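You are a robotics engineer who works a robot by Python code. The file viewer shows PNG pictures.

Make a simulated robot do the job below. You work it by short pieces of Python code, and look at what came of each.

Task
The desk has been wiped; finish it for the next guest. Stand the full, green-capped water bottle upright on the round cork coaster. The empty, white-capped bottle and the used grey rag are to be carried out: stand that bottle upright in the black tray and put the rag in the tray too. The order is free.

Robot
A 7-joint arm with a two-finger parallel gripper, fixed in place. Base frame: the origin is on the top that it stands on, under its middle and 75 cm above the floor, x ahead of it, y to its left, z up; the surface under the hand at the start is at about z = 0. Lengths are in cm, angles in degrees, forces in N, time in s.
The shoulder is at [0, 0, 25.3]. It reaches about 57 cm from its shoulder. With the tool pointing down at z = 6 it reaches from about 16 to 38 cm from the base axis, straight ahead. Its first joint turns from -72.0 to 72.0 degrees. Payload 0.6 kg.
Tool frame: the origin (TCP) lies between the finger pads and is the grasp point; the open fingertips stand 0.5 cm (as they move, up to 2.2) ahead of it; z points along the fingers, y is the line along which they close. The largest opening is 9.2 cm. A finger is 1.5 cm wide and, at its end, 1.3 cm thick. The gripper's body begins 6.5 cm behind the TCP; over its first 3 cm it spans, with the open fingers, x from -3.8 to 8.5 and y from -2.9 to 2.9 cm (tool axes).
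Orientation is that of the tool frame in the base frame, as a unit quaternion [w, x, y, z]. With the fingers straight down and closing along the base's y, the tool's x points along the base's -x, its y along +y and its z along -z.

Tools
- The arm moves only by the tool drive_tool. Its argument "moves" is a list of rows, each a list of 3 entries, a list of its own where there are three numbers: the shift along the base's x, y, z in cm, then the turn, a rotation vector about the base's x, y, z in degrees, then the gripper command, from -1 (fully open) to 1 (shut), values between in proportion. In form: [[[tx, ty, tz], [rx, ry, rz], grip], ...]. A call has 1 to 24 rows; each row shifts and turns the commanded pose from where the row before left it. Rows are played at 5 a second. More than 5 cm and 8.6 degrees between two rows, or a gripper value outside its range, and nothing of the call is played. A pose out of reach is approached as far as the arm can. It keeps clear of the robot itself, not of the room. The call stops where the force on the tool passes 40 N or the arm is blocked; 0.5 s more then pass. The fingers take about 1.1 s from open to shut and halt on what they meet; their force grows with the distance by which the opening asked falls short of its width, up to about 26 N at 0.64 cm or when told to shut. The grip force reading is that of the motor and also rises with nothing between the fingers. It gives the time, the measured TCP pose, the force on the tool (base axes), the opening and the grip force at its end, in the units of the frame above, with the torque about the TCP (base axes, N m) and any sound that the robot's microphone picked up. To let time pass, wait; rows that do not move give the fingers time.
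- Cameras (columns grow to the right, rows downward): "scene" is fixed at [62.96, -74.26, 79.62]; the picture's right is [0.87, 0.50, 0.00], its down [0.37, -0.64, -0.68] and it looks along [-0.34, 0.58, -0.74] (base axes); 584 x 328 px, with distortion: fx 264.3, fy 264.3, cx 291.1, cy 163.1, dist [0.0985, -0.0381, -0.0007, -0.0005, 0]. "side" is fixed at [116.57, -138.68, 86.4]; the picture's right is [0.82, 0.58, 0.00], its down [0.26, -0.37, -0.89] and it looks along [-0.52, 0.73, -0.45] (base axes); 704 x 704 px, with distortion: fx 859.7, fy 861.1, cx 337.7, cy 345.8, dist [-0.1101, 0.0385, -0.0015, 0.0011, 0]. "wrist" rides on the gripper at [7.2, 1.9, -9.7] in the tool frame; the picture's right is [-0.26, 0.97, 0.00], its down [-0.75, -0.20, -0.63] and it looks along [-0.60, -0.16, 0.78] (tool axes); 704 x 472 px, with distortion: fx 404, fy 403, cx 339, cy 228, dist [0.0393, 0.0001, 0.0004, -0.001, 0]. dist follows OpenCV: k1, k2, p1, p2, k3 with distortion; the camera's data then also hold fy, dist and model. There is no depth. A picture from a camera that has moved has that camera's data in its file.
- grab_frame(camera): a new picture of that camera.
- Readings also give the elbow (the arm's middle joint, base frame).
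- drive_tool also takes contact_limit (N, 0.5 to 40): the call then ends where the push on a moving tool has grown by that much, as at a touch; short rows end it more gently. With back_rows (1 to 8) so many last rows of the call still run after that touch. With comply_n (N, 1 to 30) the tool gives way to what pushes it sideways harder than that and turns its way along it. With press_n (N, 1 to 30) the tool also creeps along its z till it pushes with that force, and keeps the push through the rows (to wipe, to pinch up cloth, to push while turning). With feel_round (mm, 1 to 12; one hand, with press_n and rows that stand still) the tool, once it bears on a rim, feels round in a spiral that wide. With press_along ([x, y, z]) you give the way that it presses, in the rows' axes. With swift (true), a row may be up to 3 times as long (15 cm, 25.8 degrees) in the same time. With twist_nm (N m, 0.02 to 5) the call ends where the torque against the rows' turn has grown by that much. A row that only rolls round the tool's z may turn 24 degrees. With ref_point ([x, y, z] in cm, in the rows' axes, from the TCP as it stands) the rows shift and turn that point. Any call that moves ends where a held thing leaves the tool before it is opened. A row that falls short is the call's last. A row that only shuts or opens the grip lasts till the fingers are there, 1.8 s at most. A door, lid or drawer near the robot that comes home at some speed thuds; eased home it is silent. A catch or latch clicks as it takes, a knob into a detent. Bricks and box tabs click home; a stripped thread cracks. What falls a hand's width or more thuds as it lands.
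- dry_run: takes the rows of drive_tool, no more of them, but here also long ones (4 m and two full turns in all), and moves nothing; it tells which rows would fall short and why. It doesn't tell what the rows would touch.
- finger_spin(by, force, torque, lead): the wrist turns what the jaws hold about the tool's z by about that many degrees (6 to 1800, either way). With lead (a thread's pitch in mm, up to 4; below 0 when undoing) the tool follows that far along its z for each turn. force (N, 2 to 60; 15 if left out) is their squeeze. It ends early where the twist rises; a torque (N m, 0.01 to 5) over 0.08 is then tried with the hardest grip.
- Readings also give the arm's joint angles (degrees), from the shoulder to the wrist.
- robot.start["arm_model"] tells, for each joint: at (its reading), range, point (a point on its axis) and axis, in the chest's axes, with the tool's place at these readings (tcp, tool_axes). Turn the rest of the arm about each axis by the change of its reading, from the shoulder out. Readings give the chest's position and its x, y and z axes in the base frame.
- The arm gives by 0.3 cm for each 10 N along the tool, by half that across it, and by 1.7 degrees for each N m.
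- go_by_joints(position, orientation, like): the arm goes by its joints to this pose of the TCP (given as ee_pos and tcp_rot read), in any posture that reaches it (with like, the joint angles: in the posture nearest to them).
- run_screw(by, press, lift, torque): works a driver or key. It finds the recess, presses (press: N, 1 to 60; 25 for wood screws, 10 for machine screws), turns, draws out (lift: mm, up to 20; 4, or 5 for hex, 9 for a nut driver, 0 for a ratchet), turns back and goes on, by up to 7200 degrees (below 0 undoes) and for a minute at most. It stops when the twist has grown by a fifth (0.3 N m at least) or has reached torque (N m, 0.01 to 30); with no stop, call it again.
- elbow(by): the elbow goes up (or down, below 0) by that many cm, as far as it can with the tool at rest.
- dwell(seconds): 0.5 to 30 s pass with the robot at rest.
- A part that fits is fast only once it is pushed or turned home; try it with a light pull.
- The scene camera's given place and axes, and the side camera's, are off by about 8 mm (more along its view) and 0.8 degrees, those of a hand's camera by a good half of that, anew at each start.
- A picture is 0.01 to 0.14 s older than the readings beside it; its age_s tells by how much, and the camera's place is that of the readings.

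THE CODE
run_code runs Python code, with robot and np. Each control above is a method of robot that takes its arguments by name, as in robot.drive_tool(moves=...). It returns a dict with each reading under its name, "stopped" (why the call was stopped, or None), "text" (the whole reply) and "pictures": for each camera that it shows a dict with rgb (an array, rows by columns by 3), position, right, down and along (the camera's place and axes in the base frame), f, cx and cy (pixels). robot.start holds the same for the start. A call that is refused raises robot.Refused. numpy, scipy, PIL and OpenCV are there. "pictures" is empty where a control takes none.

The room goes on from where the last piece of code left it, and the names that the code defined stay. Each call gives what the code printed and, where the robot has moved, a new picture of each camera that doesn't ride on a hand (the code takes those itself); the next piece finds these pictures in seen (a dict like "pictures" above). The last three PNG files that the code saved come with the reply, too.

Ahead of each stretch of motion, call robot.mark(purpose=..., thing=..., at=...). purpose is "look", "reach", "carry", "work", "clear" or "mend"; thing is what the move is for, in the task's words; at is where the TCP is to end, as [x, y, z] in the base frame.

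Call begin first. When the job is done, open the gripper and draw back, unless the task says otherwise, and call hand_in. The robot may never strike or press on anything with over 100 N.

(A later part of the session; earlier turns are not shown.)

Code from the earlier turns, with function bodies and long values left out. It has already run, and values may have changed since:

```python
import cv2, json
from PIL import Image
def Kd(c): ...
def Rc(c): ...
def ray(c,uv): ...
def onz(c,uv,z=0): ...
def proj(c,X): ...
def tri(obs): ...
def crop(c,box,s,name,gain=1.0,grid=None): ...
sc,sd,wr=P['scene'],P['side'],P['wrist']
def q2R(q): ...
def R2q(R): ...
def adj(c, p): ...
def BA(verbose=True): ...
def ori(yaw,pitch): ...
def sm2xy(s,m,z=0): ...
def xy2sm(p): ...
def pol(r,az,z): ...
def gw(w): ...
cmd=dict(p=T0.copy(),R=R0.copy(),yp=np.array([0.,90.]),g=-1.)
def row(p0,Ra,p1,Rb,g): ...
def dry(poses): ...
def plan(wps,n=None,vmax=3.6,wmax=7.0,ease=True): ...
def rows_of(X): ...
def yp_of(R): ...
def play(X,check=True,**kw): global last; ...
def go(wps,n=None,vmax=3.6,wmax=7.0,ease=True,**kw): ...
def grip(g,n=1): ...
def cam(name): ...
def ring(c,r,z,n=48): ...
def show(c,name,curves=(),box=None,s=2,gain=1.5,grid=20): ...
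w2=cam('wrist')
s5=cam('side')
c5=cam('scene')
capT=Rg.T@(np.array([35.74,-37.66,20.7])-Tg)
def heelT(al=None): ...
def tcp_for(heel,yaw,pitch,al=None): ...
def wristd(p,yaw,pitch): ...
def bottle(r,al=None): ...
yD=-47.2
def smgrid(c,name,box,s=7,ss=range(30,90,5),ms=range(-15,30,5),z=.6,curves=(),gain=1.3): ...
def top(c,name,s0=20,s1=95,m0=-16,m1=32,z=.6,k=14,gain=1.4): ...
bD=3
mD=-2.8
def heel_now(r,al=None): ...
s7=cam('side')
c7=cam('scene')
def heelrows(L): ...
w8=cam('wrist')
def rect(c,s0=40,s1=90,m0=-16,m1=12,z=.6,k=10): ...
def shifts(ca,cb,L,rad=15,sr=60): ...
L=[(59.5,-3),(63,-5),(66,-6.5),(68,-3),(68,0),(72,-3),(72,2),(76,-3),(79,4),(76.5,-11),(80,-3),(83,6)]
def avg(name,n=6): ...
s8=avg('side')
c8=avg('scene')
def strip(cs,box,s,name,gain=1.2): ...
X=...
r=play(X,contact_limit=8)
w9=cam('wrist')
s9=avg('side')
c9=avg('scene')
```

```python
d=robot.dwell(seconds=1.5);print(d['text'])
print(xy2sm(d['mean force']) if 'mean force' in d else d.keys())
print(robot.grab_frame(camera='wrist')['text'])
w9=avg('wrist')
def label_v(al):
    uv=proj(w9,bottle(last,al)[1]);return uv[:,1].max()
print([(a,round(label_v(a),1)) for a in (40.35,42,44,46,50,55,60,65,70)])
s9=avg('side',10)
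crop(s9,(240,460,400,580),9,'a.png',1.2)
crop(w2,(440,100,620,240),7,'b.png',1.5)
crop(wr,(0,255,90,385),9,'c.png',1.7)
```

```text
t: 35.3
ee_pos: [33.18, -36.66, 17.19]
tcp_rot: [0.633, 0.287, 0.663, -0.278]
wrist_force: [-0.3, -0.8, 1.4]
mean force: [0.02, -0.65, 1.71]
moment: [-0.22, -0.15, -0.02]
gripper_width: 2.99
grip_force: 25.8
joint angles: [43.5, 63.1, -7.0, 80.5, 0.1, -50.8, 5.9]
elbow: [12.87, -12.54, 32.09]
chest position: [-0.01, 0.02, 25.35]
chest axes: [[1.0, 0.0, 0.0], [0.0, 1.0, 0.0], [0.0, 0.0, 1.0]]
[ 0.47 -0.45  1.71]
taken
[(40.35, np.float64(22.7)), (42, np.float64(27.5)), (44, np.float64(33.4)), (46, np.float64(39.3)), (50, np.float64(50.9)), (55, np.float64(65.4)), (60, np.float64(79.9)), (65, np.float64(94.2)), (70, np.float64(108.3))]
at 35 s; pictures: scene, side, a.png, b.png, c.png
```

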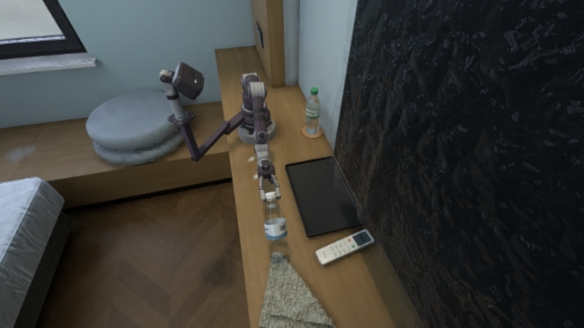

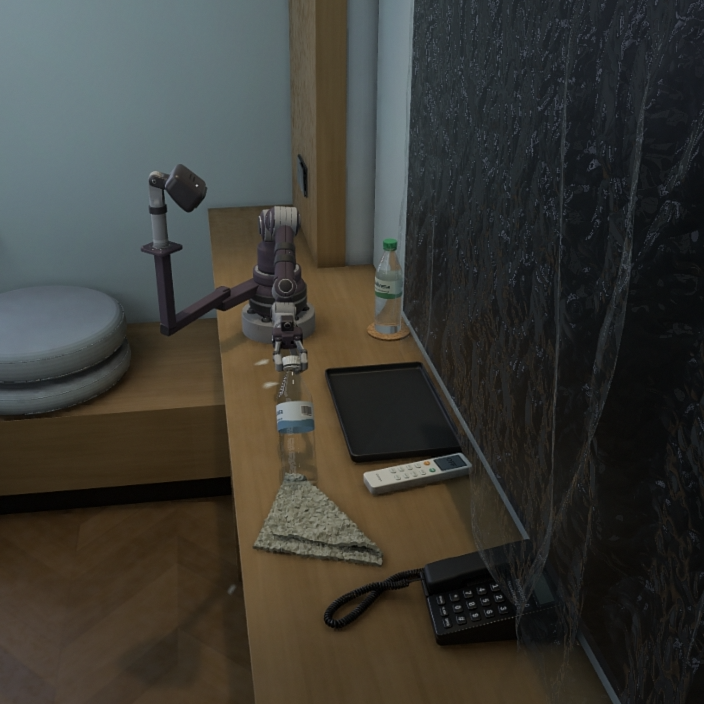

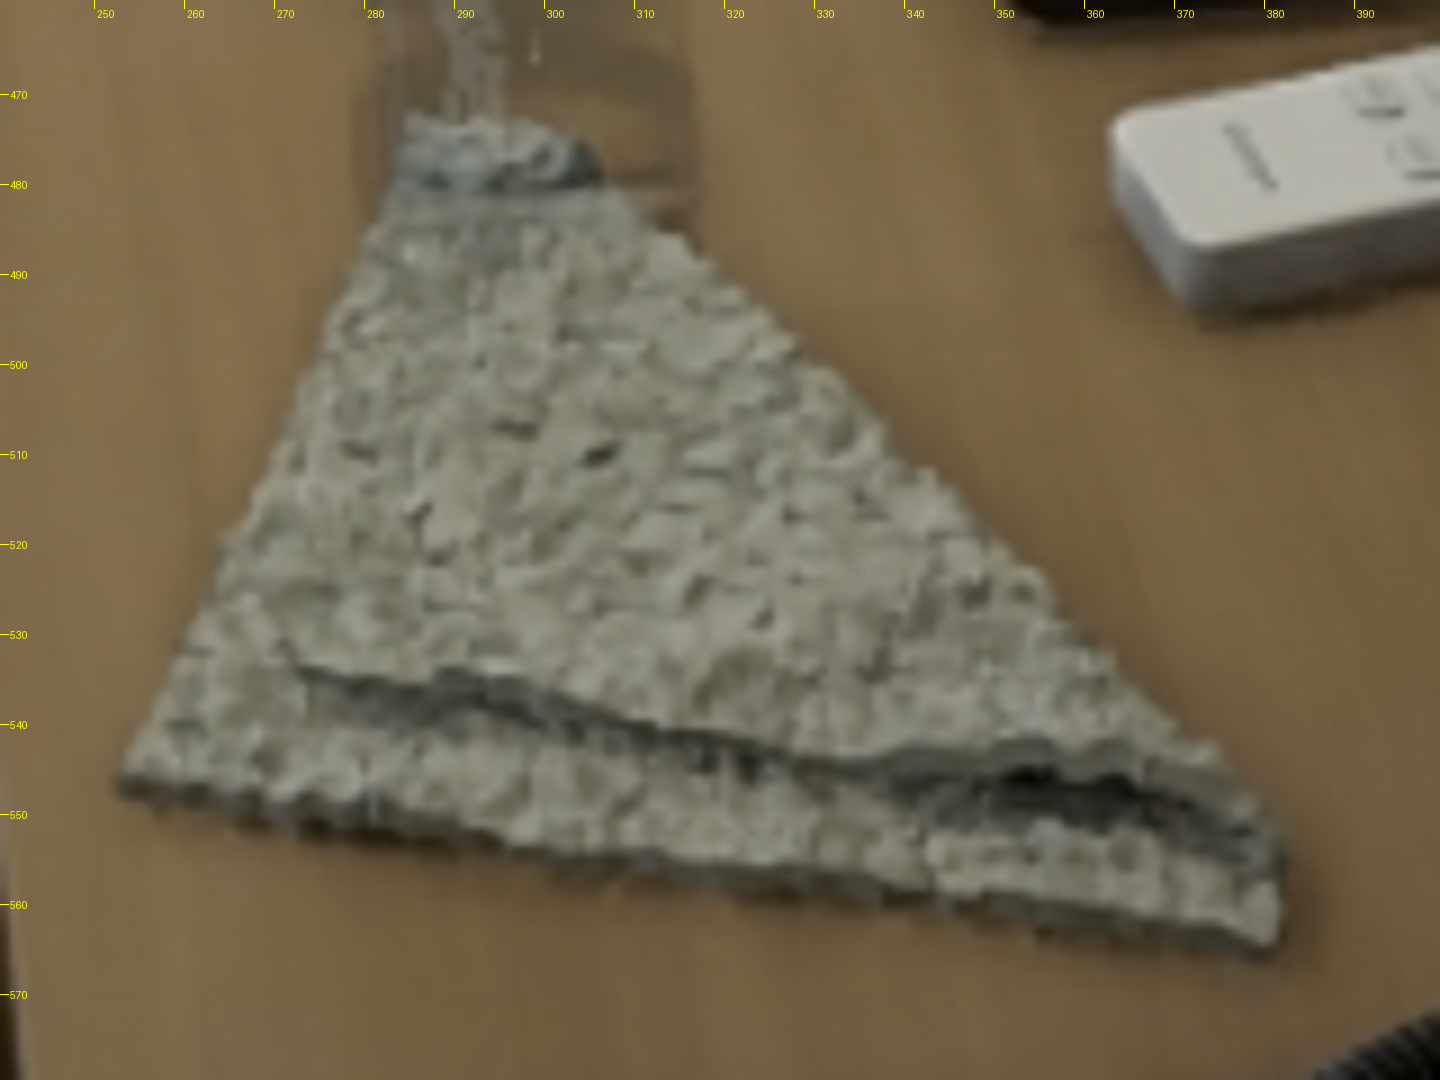

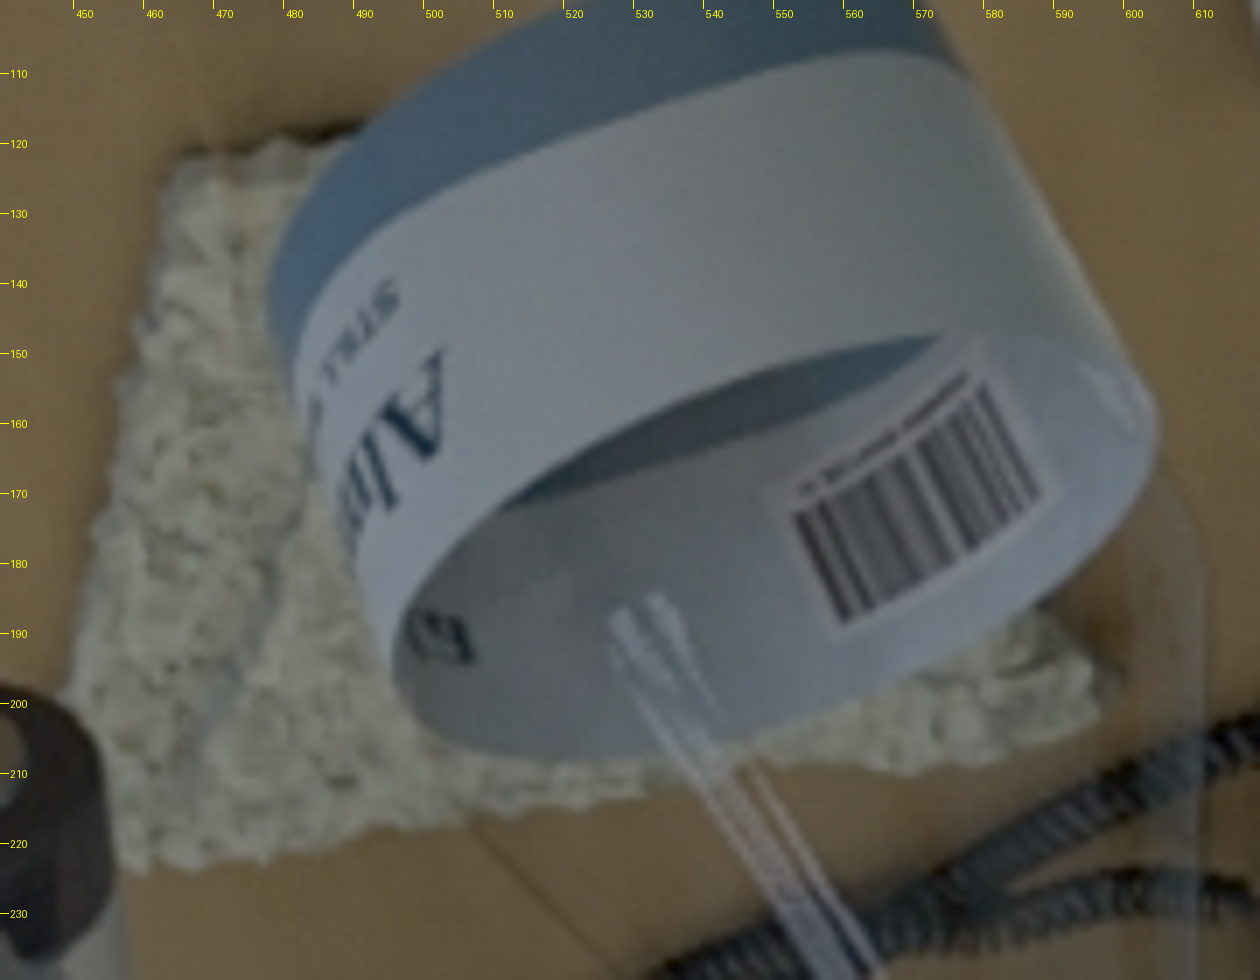

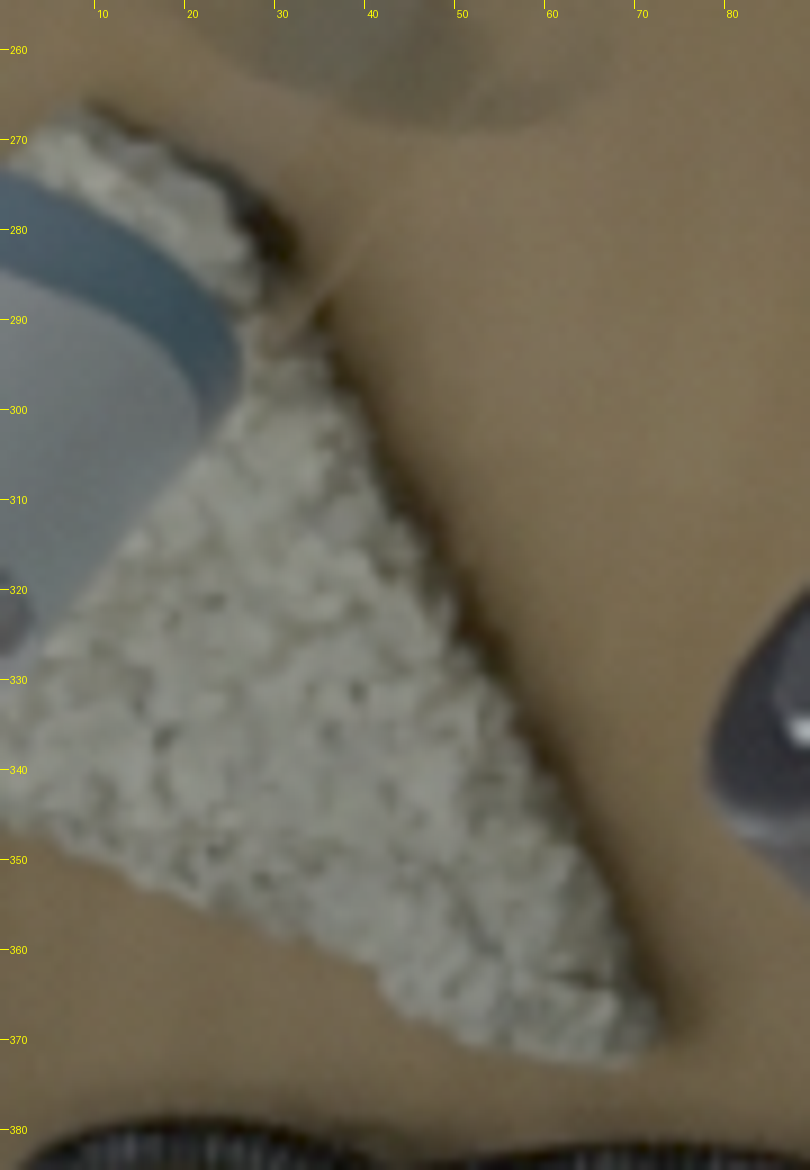

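```python
capW=cmd['p']+cmd['R']@capT
bs=[5,9,14,19.5,25,29.5,32.5,34]
X=np.array([list(capW-ori(yD,b)@capT)+[yD,b,1] for b in bs])
robot.mark(purpose='mend',thing='empty bottle (line it up in the grip to reach the edge of the rag)',at=list(map(float,X[-1,:3])))
r=play(X,contact_limit=10)
print('force sm',xy2sm(r['wrist_force']),'moment sm',xy2sm(r['moment']))
w9=avg('wrist');s10=avg('side');c10=avg('scene')
print([(a,round(label_v(a)+6.3,1),heel_now(r,a)) for a in (72,74,76,78,80)])
shifts(s5,s10,L[:6])
show(s10,'a.png',bottle(r,76.8),box=(240,290,400,580),s=5,grid=10)
show(c10,'b.png',bottle(r,76.8),box=(240,160,340,328),s=8,grid=10)
show(w9,'c.png',bottle(r,76.8))
```

```text
t: 37.5 | ee_pos: [33.37, -36.65, 17.85] | tcp_rot: [0.435, 0.351, 0.807, -0.191] | wrist_force: [-0.7, 1.4, 5.5] | moment: [-0.27, -0.28, -0.01] | gripper_width: 2.99 | grip_force: 26.0 | joint angles: [43.7, 53.0, -9.3, 65.5, -5.9, 4.7, 5.3] | elbow: [11.89, -11.7, 34.94] | joints allow a turn about the tool's z of: [210.0, -280.0]
  stopped: None  err [0.03 0.05 0.14]  yaw/pitch [-47.1   33.28]
force sm [-1.48  0.49  5.5 ] moment sm [ 0.01 -0.39 -0.01]
[(72, np.float64(119.8), array([61.02, -2.8 , -0.59])), (74, np.float64(125.4), array([61.64, -2.82, -0.21])), (76, np.float64(131.0), array([62.25, -2.84,  0.19])), (78, np.float64(136.6), array([62.84, -2.86,  0.62])), (80, np.float64(142.1), array([63.42, -2.88,  1.07]))]
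(59.5, -3) ds 2.8 dm 1.5 0.61
(63, -5) ds -0.1 dm 0.1 0.57
(66, -6.5) ds -0.2 dm 0.1 0.94
(68, -3) ds -0.4 dm 0.1 0.95
(68, 0) ds -0.3 dm 0.1 0.92
(72, -3) ds -0.3 dm 0.1 0.94
at 38 s; pictures: scene, side, a.png, b.png, c.png
```

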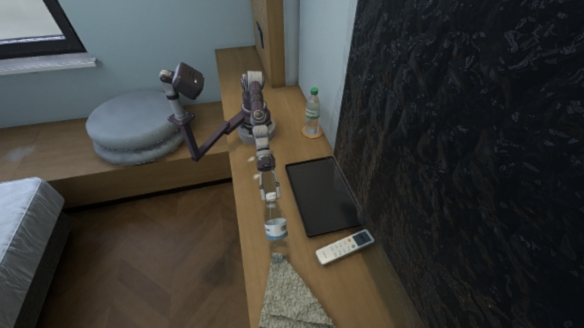

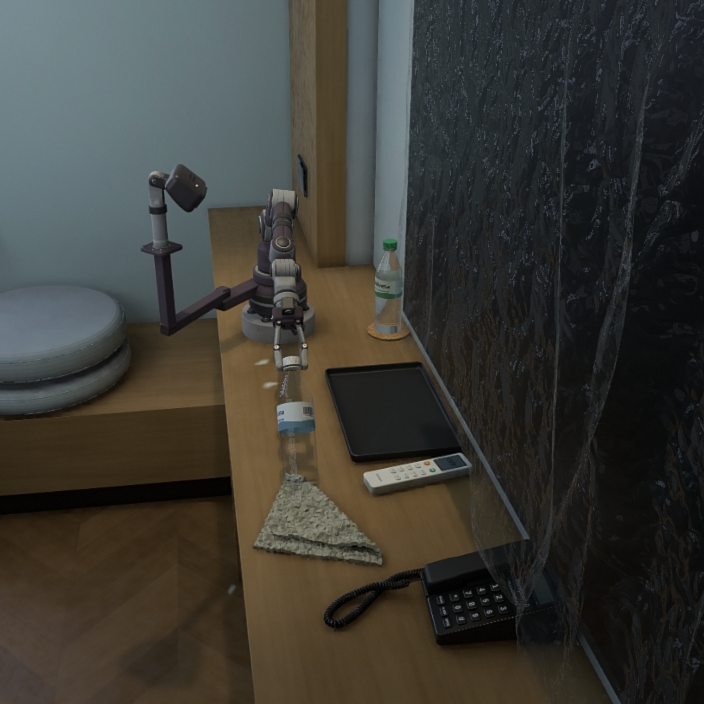

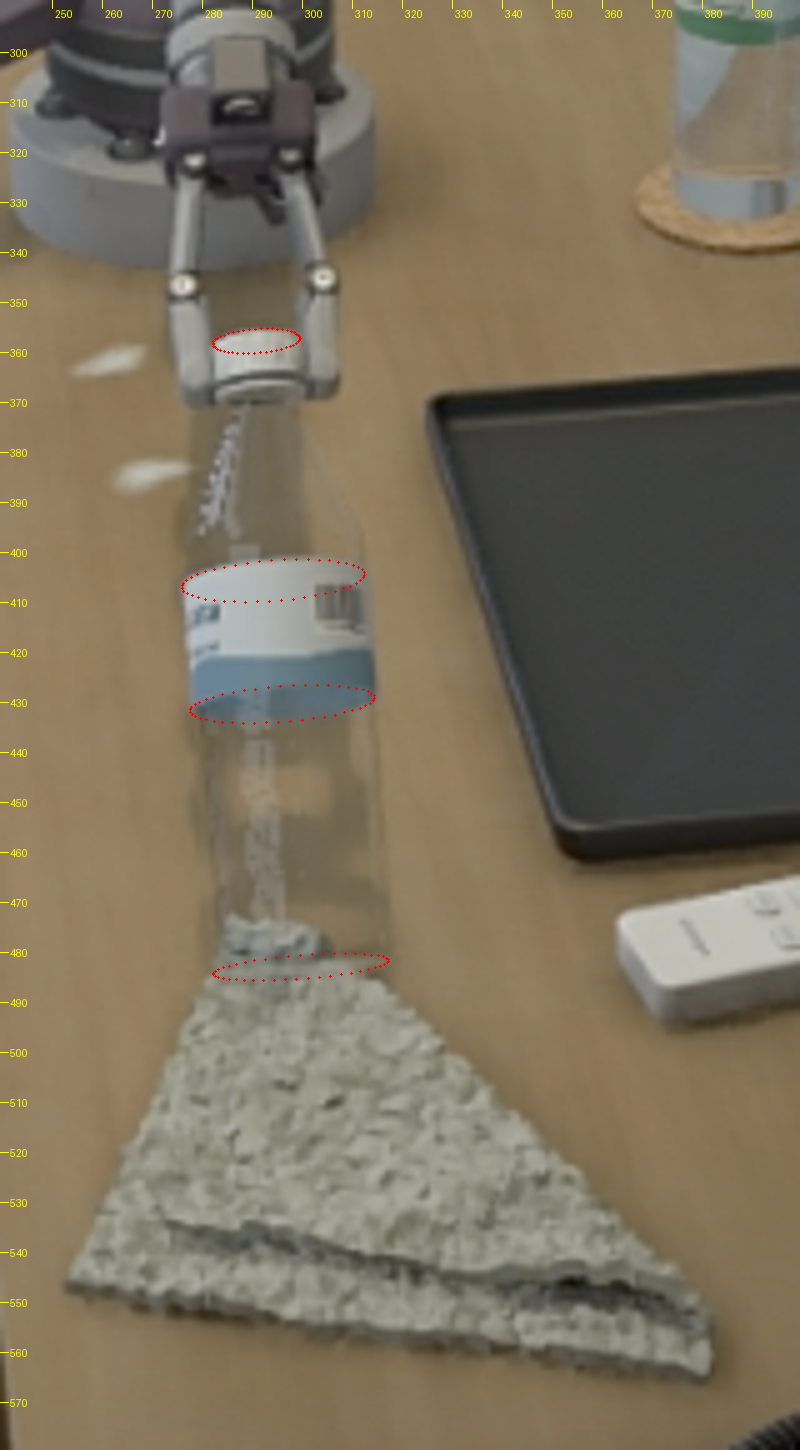

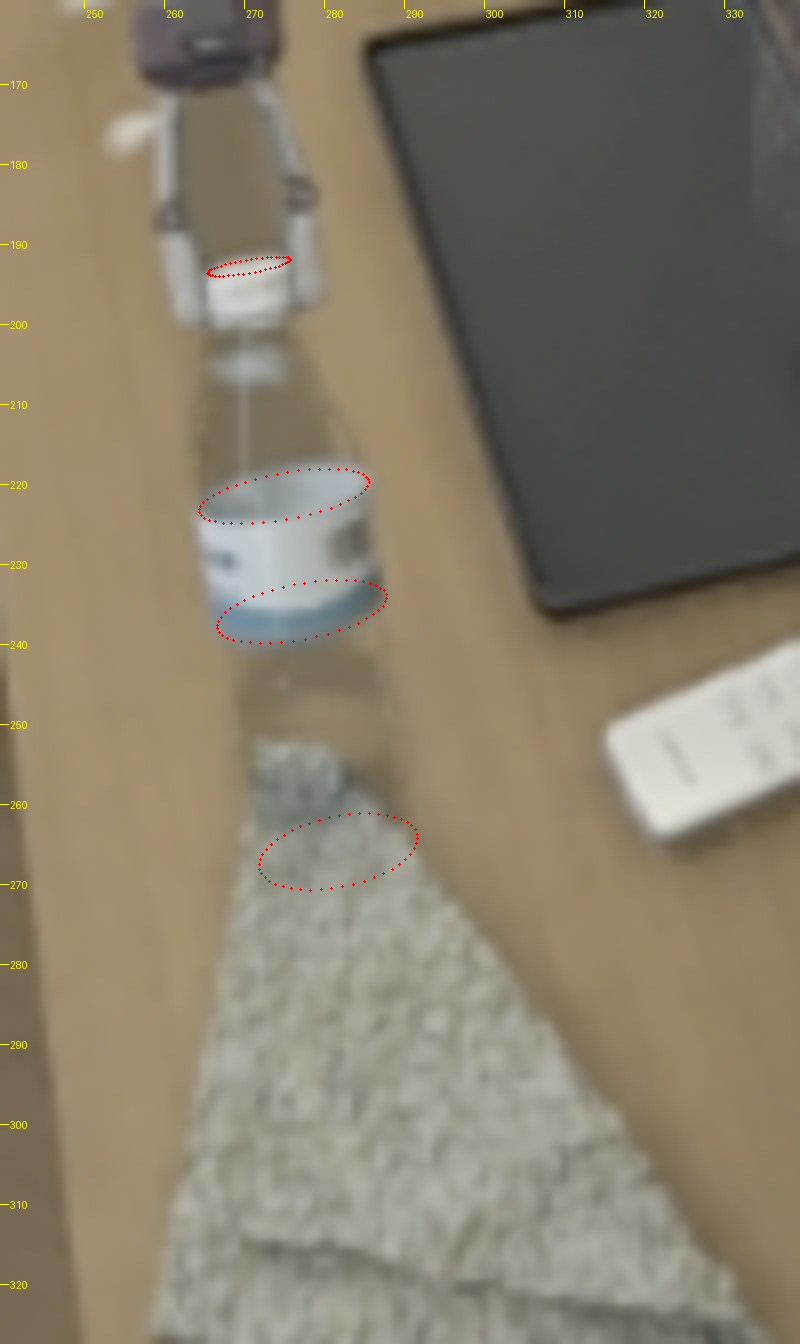

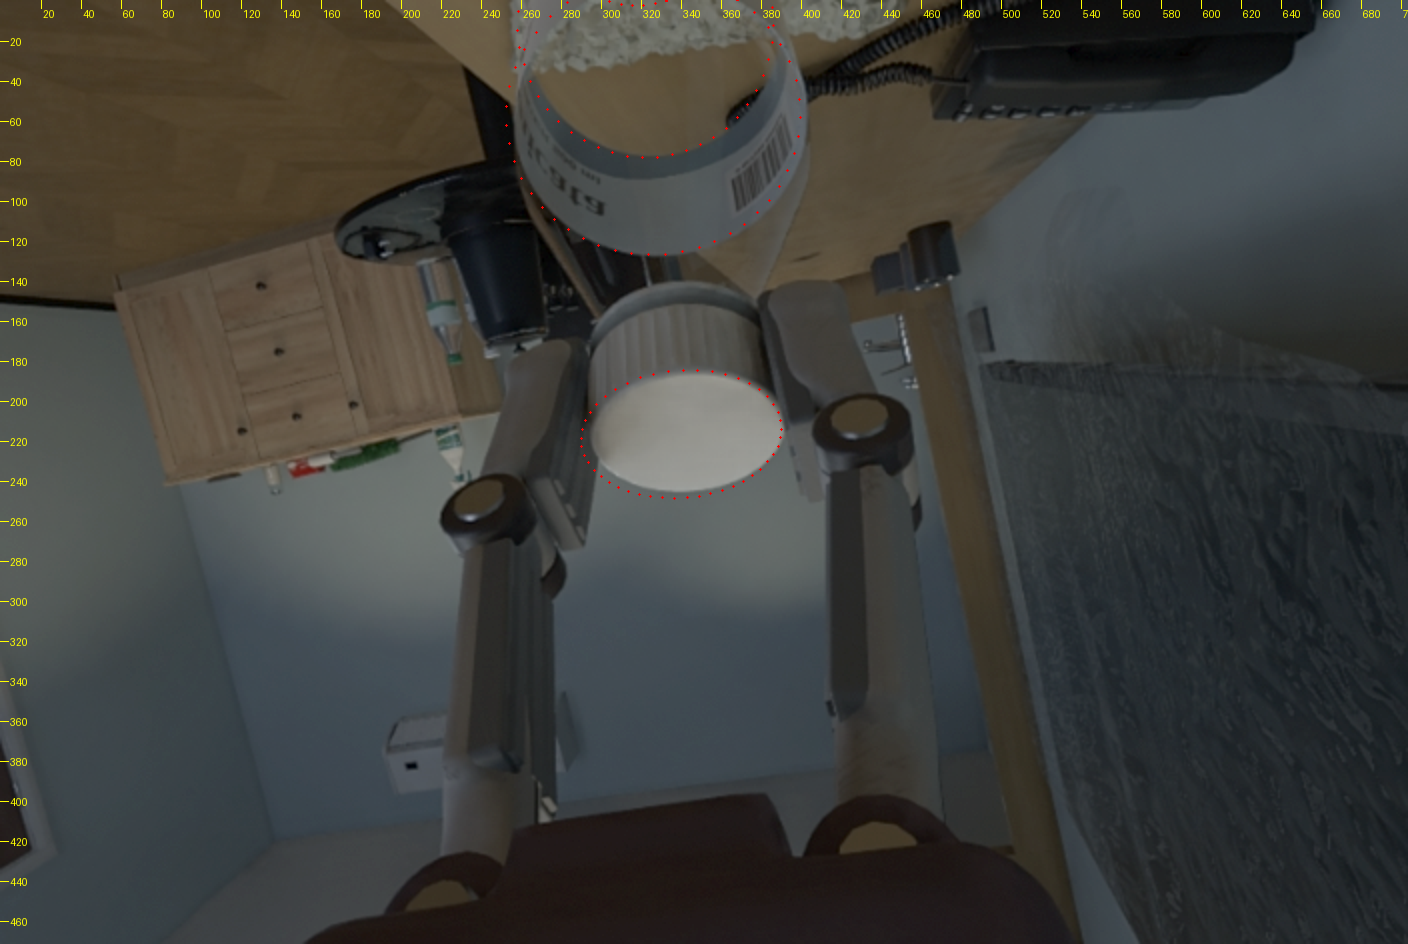

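```python
alpha=76.0
def hp(s,m,z,b,dy=0):
    y=-45+np.degrees(np.arctan2(m,s))+dy
    return (tcp_for(sm2xy(s,m,z),y,b),y,b,1)
def hrows(L): return np.array([list(w[0])+list(w[1:]) for w in (hp(*l) for l in L)])
for rr in (73.0,73.2,73.3,73.4):
    s=np.sqrt(rr**2-12.2**2);w=hp(s,-12.2,-.4,9)
    print(rr,s,round(wristd(*w[:3]),2),w[0],(w[0]+ori(w[1],w[2])@[9.3,1.9,-11])[2],dry([w[:3]]))
```

```text
73.0 71.9733283932319 37.9 [ 31.33 -44.13  10.45] 2.987617792144169 every row is in reach
73.2 72.17617335381532 38.09 [ 31.47 -44.27  10.45] 2.987617792144169 every row is in reach
73.3 72.27758988787603 38.19 [ 31.54 -44.35  10.45] 2.987617792144169 every row is in reach
73.4 72.37900248000106 38.28 [ 31.61 -44.42  10.45] 2.987617792144169 every row is in reach
at 38 s; pictures: scene, side
```

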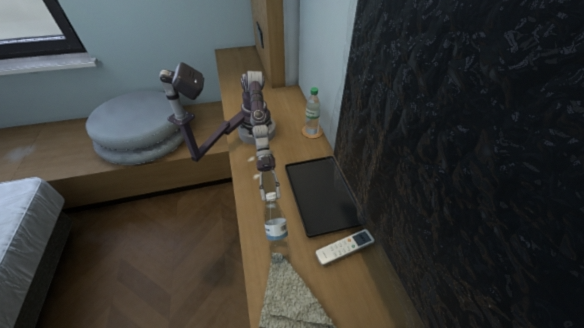

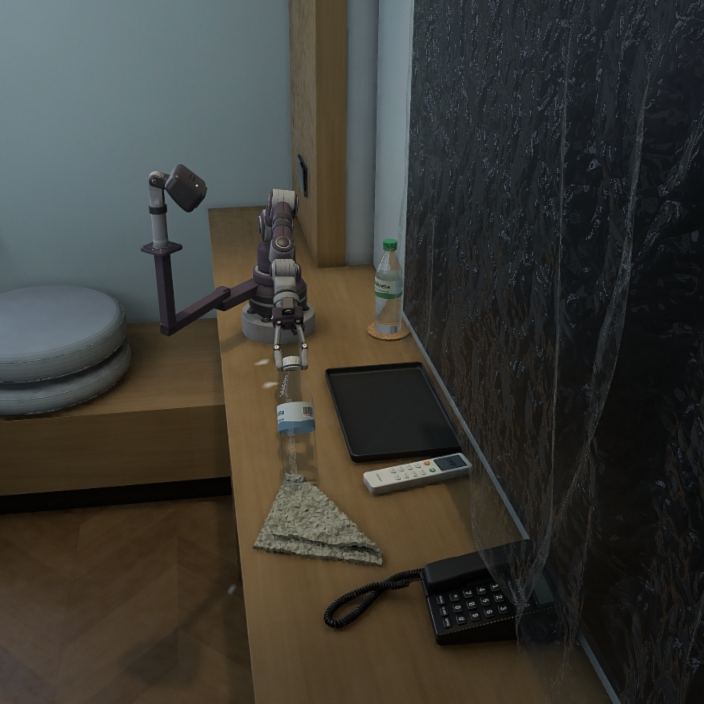

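```python
e=hp(72.25,-12.2,-.5,9.5)
robot.mark(purpose='reach',thing='used grey rag (its edge, with the base of the empty bottle)',at=list(map(float,e[0])))
r=go([hp(62.6,-3.2,2.0,32),hp(67.5,-8.5,3,21),hp(72.2,-12.2,1.3,9.5)],n=11)
assert not r['stopped']
wf=avg('wrist');stf=r
r=play(hrows([(72.25,-12.2,z,9.5) for z in (.85,.45,.1,-.2,-.5)]),contact_limit=5)
def rep(r): print('heel',heel_now(r),'force sm',xy2sm(r['wrist_force']),'moment sm',xy2sm(r['moment']))
rep(r)
w9=avg('wrist');s11=avg('side');c11=avg('scene')
show(s11,'a.png',bottle(r),box=(215,380,400,580),s=6,grid=10)
show(wf,'b.png',bottle(stf),box=(200,0,480,280),s=3,grid=10)
show(w9,'c.png',bottle(r),box=(200,0,480,280),s=3,grid=10)
```

```text
t: 40.2 | ee_pos: [31.48, -44.32, 12.33] | tcp_rot: [0.572, 0.348, 0.681, -0.295] | wrist_force: [-0.4, 0.2, 0.1] | moment: [0.03, 0.0, 0.0] | gripper_width: 2.99 | grip_force: 25.6 | joint angles: [51.8, 87.3, -8.8, 36.0, 0.5, -23.2, 9.0] | elbow: [11.42, -15.16, 23.97] | joints allow a turn about the tool's z of: [230.0, -310.0]
  stopped: None  err [-0.06  0.05  0.01]  yaw/pitch [-54.31   9.84]
t: 41.8 | ee_pos: [31.58, -44.46, 10.49] | tcp_rot: [0.577, 0.346, 0.678, -0.297] | wrist_force: [-0.8, 0.2, 3.1] | moment: [-0.28, -0.19, 0.02] | gripper_width: 2.99 | grip_force: 25.7 | joint angles: [53.3, 99.4, -8.6, 17.5, 1.0, -17.4, 8.9] | elbow: [10.67, -14.86, 20.22] | joints allow a turn about the tool's z of: [320.0, -320.0]
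  stopped: None  err [ 0.   -0.05 -0.03]  yaw/pitch [-54.24   9.1 ]
heel [ 72.38 -12.17  -0.4 ] force sm [-0.71 -0.42  3.1 ] moment sm [-0.06 -0.33  0.02]
at 42 s; pictures: scene, side, a.png, b.png, c.png
```

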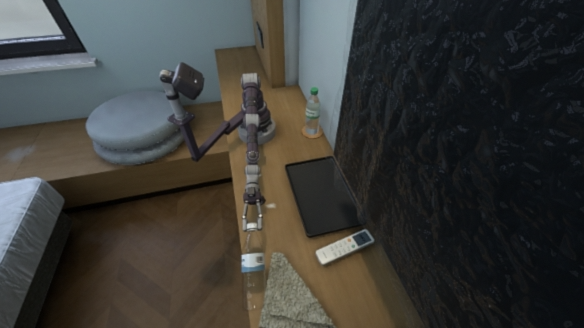

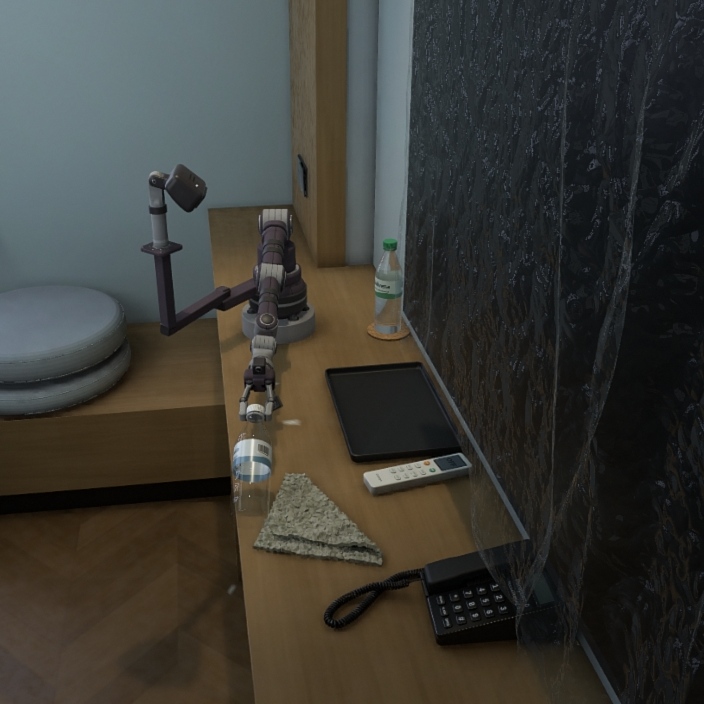

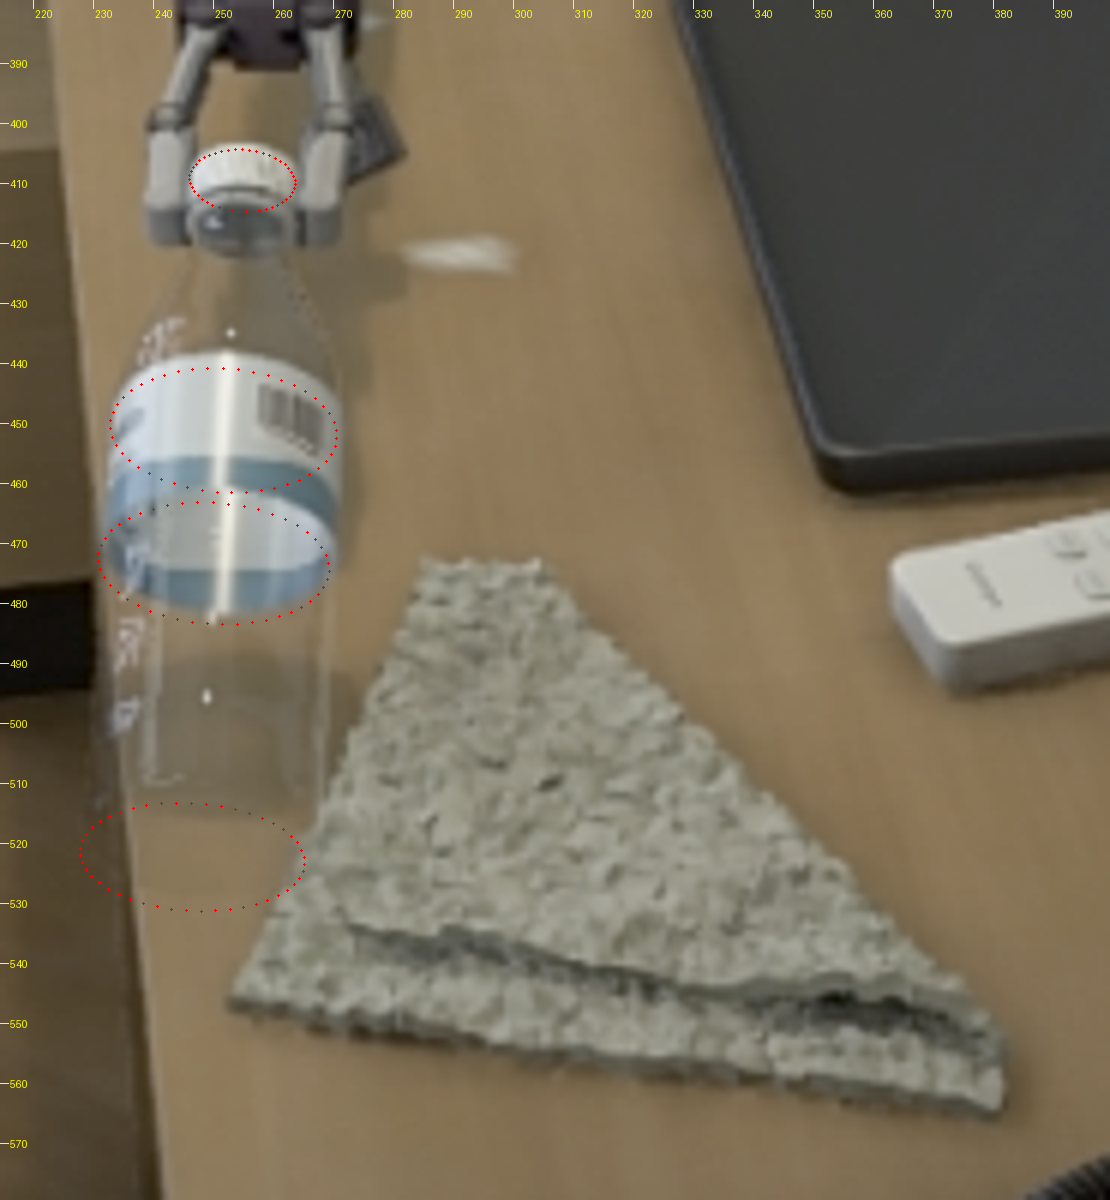

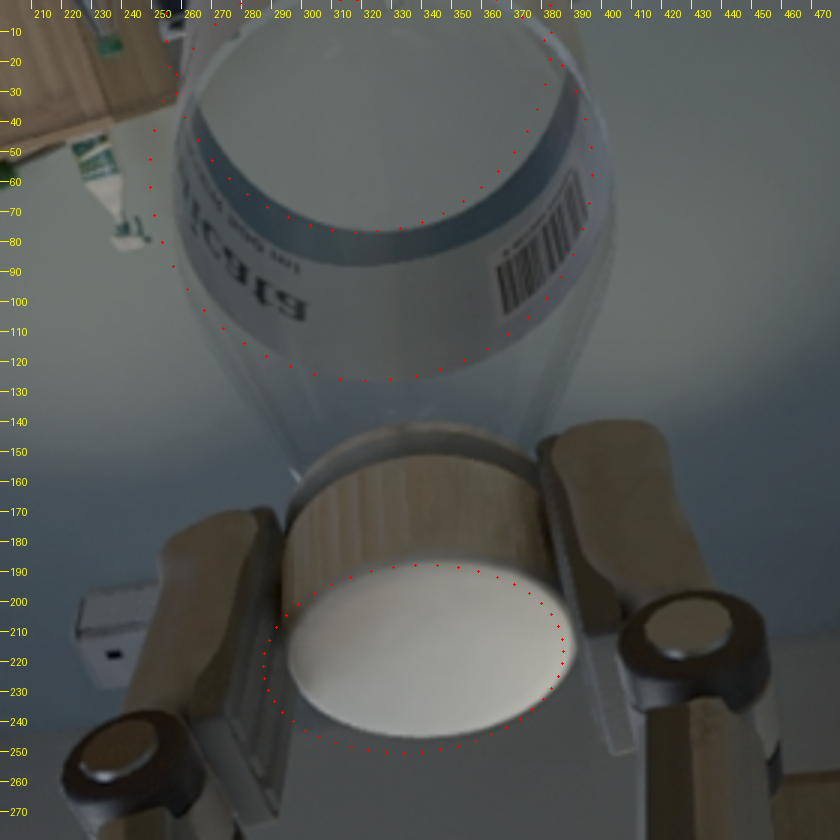

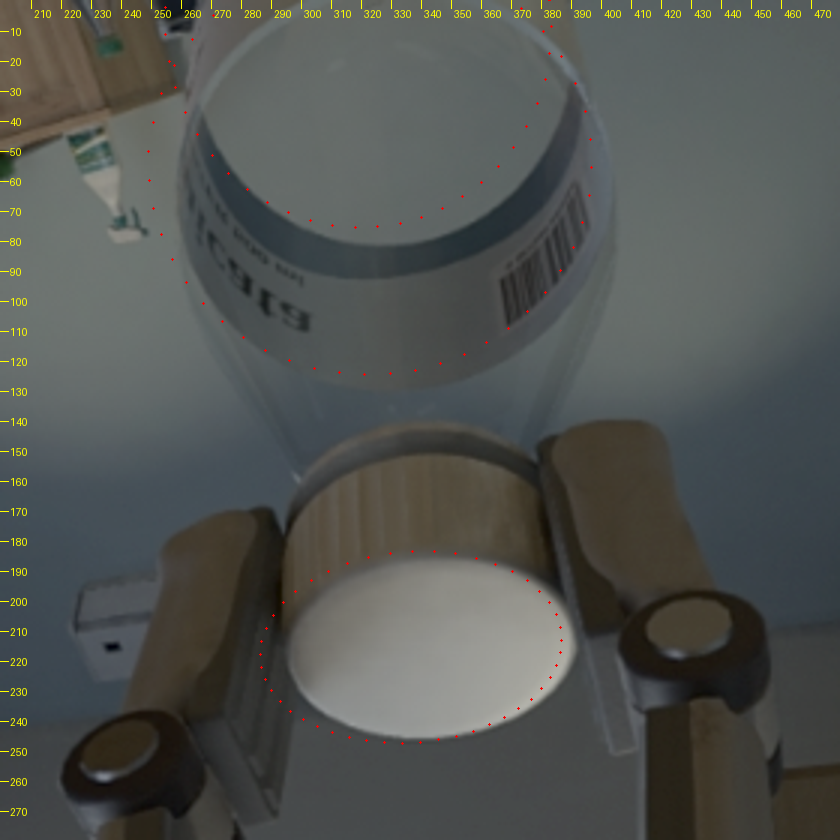

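```python
X=hrows([(72.3,-11.9,-.5,9.5),(72.35,-11.4,-.52,9.5),(72.33,-10.8,-.54,9.5),(72.22,-10.2,-.55,9.5),(72.1,-9.6,-.56,9.5),(71.97,-9.0,-.57,9.5),(71.83,-8.4,-.58,9.5),(71.68,-7.8,-.59,9.5),(71.55,-7.3,-.6,9.5)])
robot.mark(purpose='work',thing='used grey rag (sweep it into reach with the empty bottle)',at=list(map(float,X[-1,:3])))
r=play(X,contact_limit=8);rep(r)
w9=avg('wrist');s12=avg('side');c12=avg('scene')
shifts(s11,s12,L)
show(s12,'a.png',bottle(r)[3:],box=(215,420,420,590),s=6,grid=10)
top(s12,'b.png',s0=45,s1=95,m1=22,k=20)
top(c12,'c.png',s0=45,s1=85,m1=22,k=20)
```

```text
t: 44.2 | ee_pos: [33.55, -41.38, 10.5] | tcp_rot: [0.584, 0.326, 0.688, -0.281] | wrist_force: [-0.7, -0.4, 2.0] | moment: [-0.21, -0.12, -0.09] | gripper_width: 2.99 | grip_force: 25.9 | joint angles: [47.7, 87.7, -7.1, 42.2, 2.2, -30.3, 8.2] | elbow: [12.48, -14.29, 24.11] | joints allow a turn about the tool's z of: [230.0, -290.0]
  stopped: None  err [-0.02 -0.19  0.08]  yaw/pitch [-50.99   9.19]
heel [71.72 -7.57 -0.41] force sm [-0.21 -0.78  2.  ] moment sm [-0.06 -0.23 -0.09]
(59.5, -3) ds -0.1 dm 2.3 0.83
(63, -5) ds -0.1 dm 2.4 0.69
(66, -6.5) ds 2.8 dm 1.2 0.67
(68, -3) ds -0.1 dm 2.4 0.85
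(68, 0) ds -0.1 dm 2.4 0.89
(72, -3) ds -0.1 dm 2.3 0.93
(72, 2) ds 0.0 dm 2.3 0.87
(76, -3) ds -0.5 dm 2.2 0.93
(79, 4) ds -0.1 dm 1.8 0.95
(76.5, -11) ds -1.2 dm 2.5 0.78
(80, -3) ds 0.0 dm 1.7 0.93
(83, 6) ds 0.5 dm 1.2 0.93
at 44 s; pictures: scene, side, a.png, b.png, c.png
```

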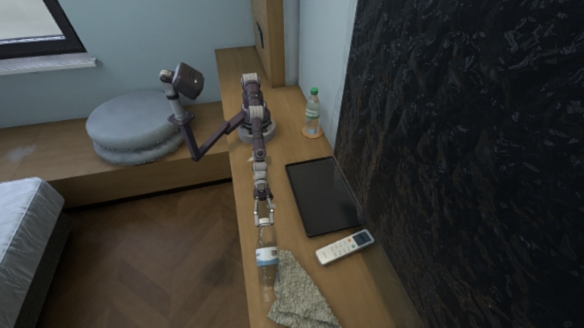

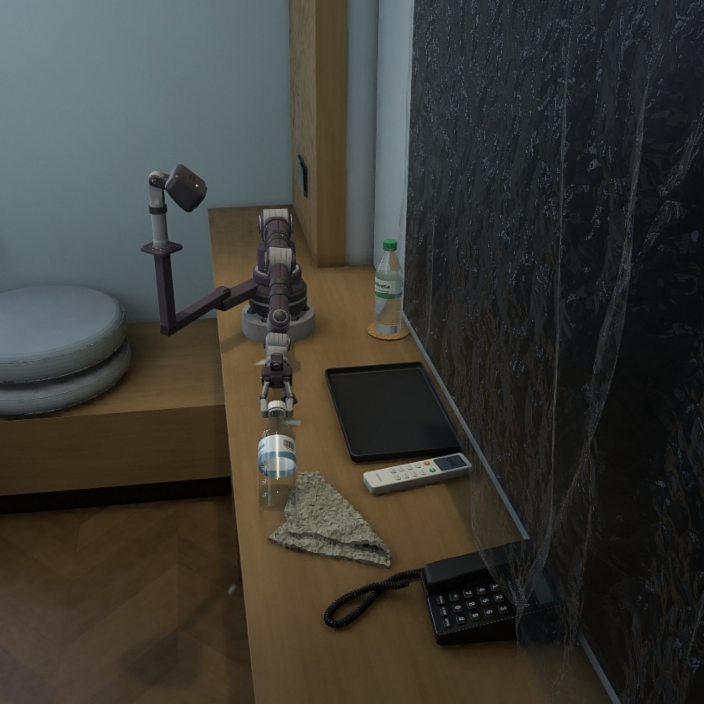

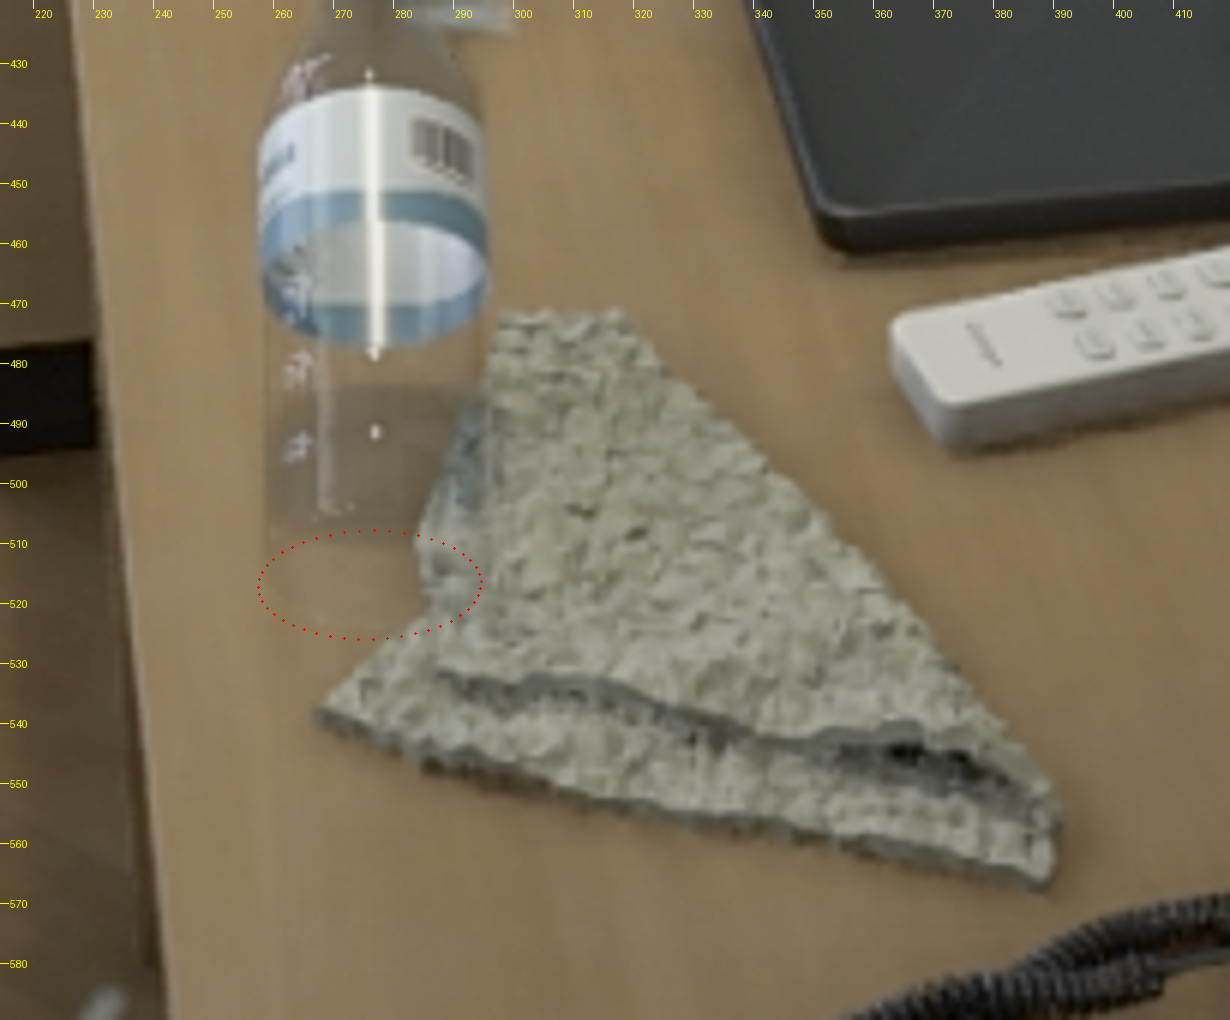

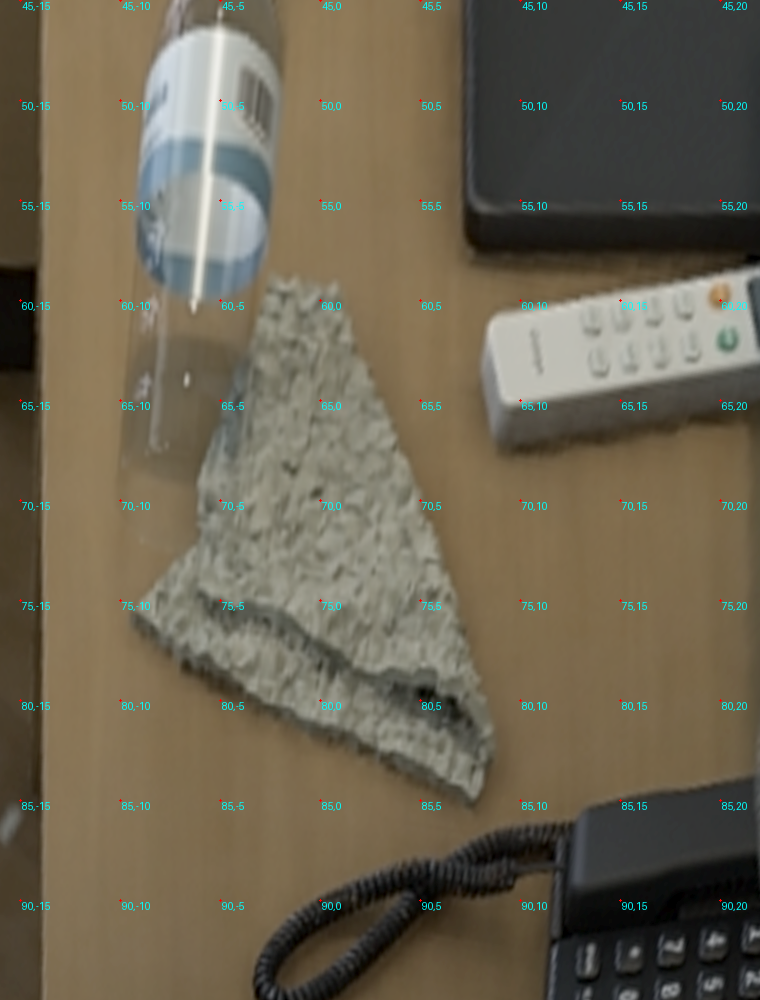

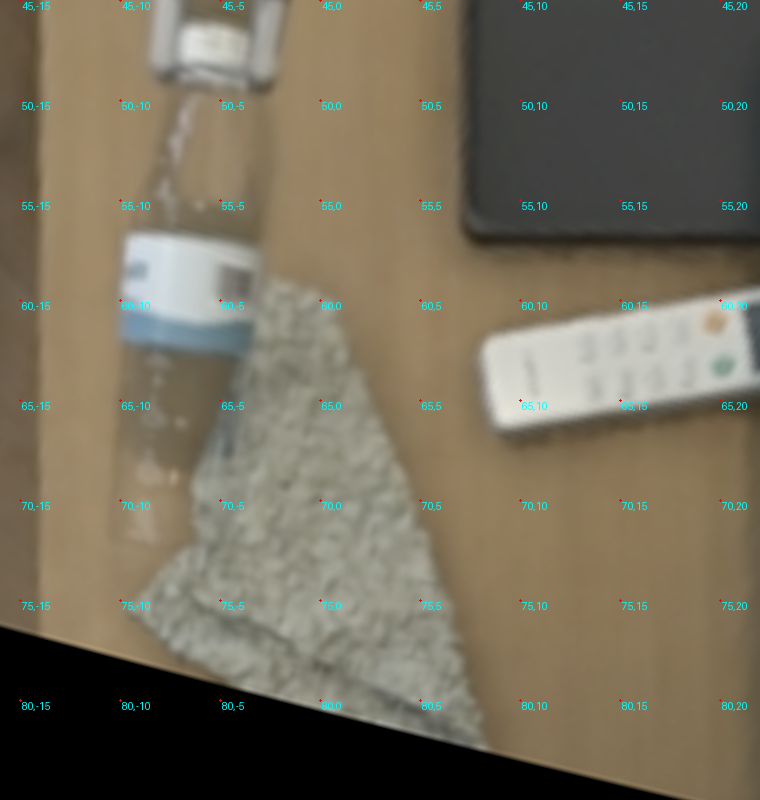

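```python
X=hrows([(71.35,-6.95,-.62,9.7),(71.0,-6.5,-.64,10),(70.6,-6.05,-.66,10.5),(70.18,-5.6,-.67,11),(69.75,-5.15,-.68,11.5),(69.4,-4.8,-.69,12)])
robot.mark(purpose='work',thing='used grey rag (sweep it into reach with the empty bottle)',at=list(map(float,X[-1,:3])))
r=play(X,contact_limit=8);rep(r)
w9=avg('wrist');s13=avg('side');c13=avg('scene')
L=[(59.5,-1),(63,0),(68,-1),(68,2),(72,-3),(72,3),(76,-1),(79,5),(75.5,-8.5),(80,-1),(83,7)]
shifts(s12,s13,L)
show(s13,'a.png',bottle(r)[3:],box=(215,420,420,590),s=6,grid=10)
top(s13,'b.png',s0=45,s1=95,m1=22,k=20)
top(c13,'c.png',s0=45,s1=85,m1=22,k=20)
```

```text
t: 45.9 | ee_pos: [33.7, -38.77, 11.02] | tcp_rot: [0.574, 0.32, 0.706, -0.264] | wrist_force: [0.4, 0.1, 1.7] | moment: [-0.19, -0.07, -0.07] | gripper_width: 2.99 | grip_force: 26.1 | joint angles: [45.0, 76.8, -7.3, 61.5, 1.2, -36.4, 7.8] | elbow: [13.18, -13.71, 27.32] | joints allow a turn about the tool's z of: [210.0, -290.0]
  stopped: None  err [ 0.03 -0.09 -0.12]  yaw/pitch [-49.02  11.63]
heel [69.56 -4.93 -0.69] force sm [0.21 0.35 1.7 ] moment sm [-0.08 -0.18 -0.07]
(59.5, -1) ds -0.6 dm 2.3 0.36
(63, 0) ds 5.7 dm -2.6 0.43
(68, -1) ds -0.5 dm 2.6 0.72
(68, 2) ds 0.0 dm 2.6 0.68
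(72, -3) ds -0.8 dm 1.9 0.69
(72, 3) ds 0.2 dm 1.9 0.58
(76, -1) ds -0.4 dm 1.1 0.86
(79, 5) ds 0.5 dm 0.6 0.93
(75.5, -8.5) ds -1.7 dm 1.5 0.9
(80, -1) ds -0.5 dm 0.7 0.81
(83, 7) ds 0.6 dm 0.3 0.9
at 46 s; pictures: scene, side, a.png, b.png, c.png
```

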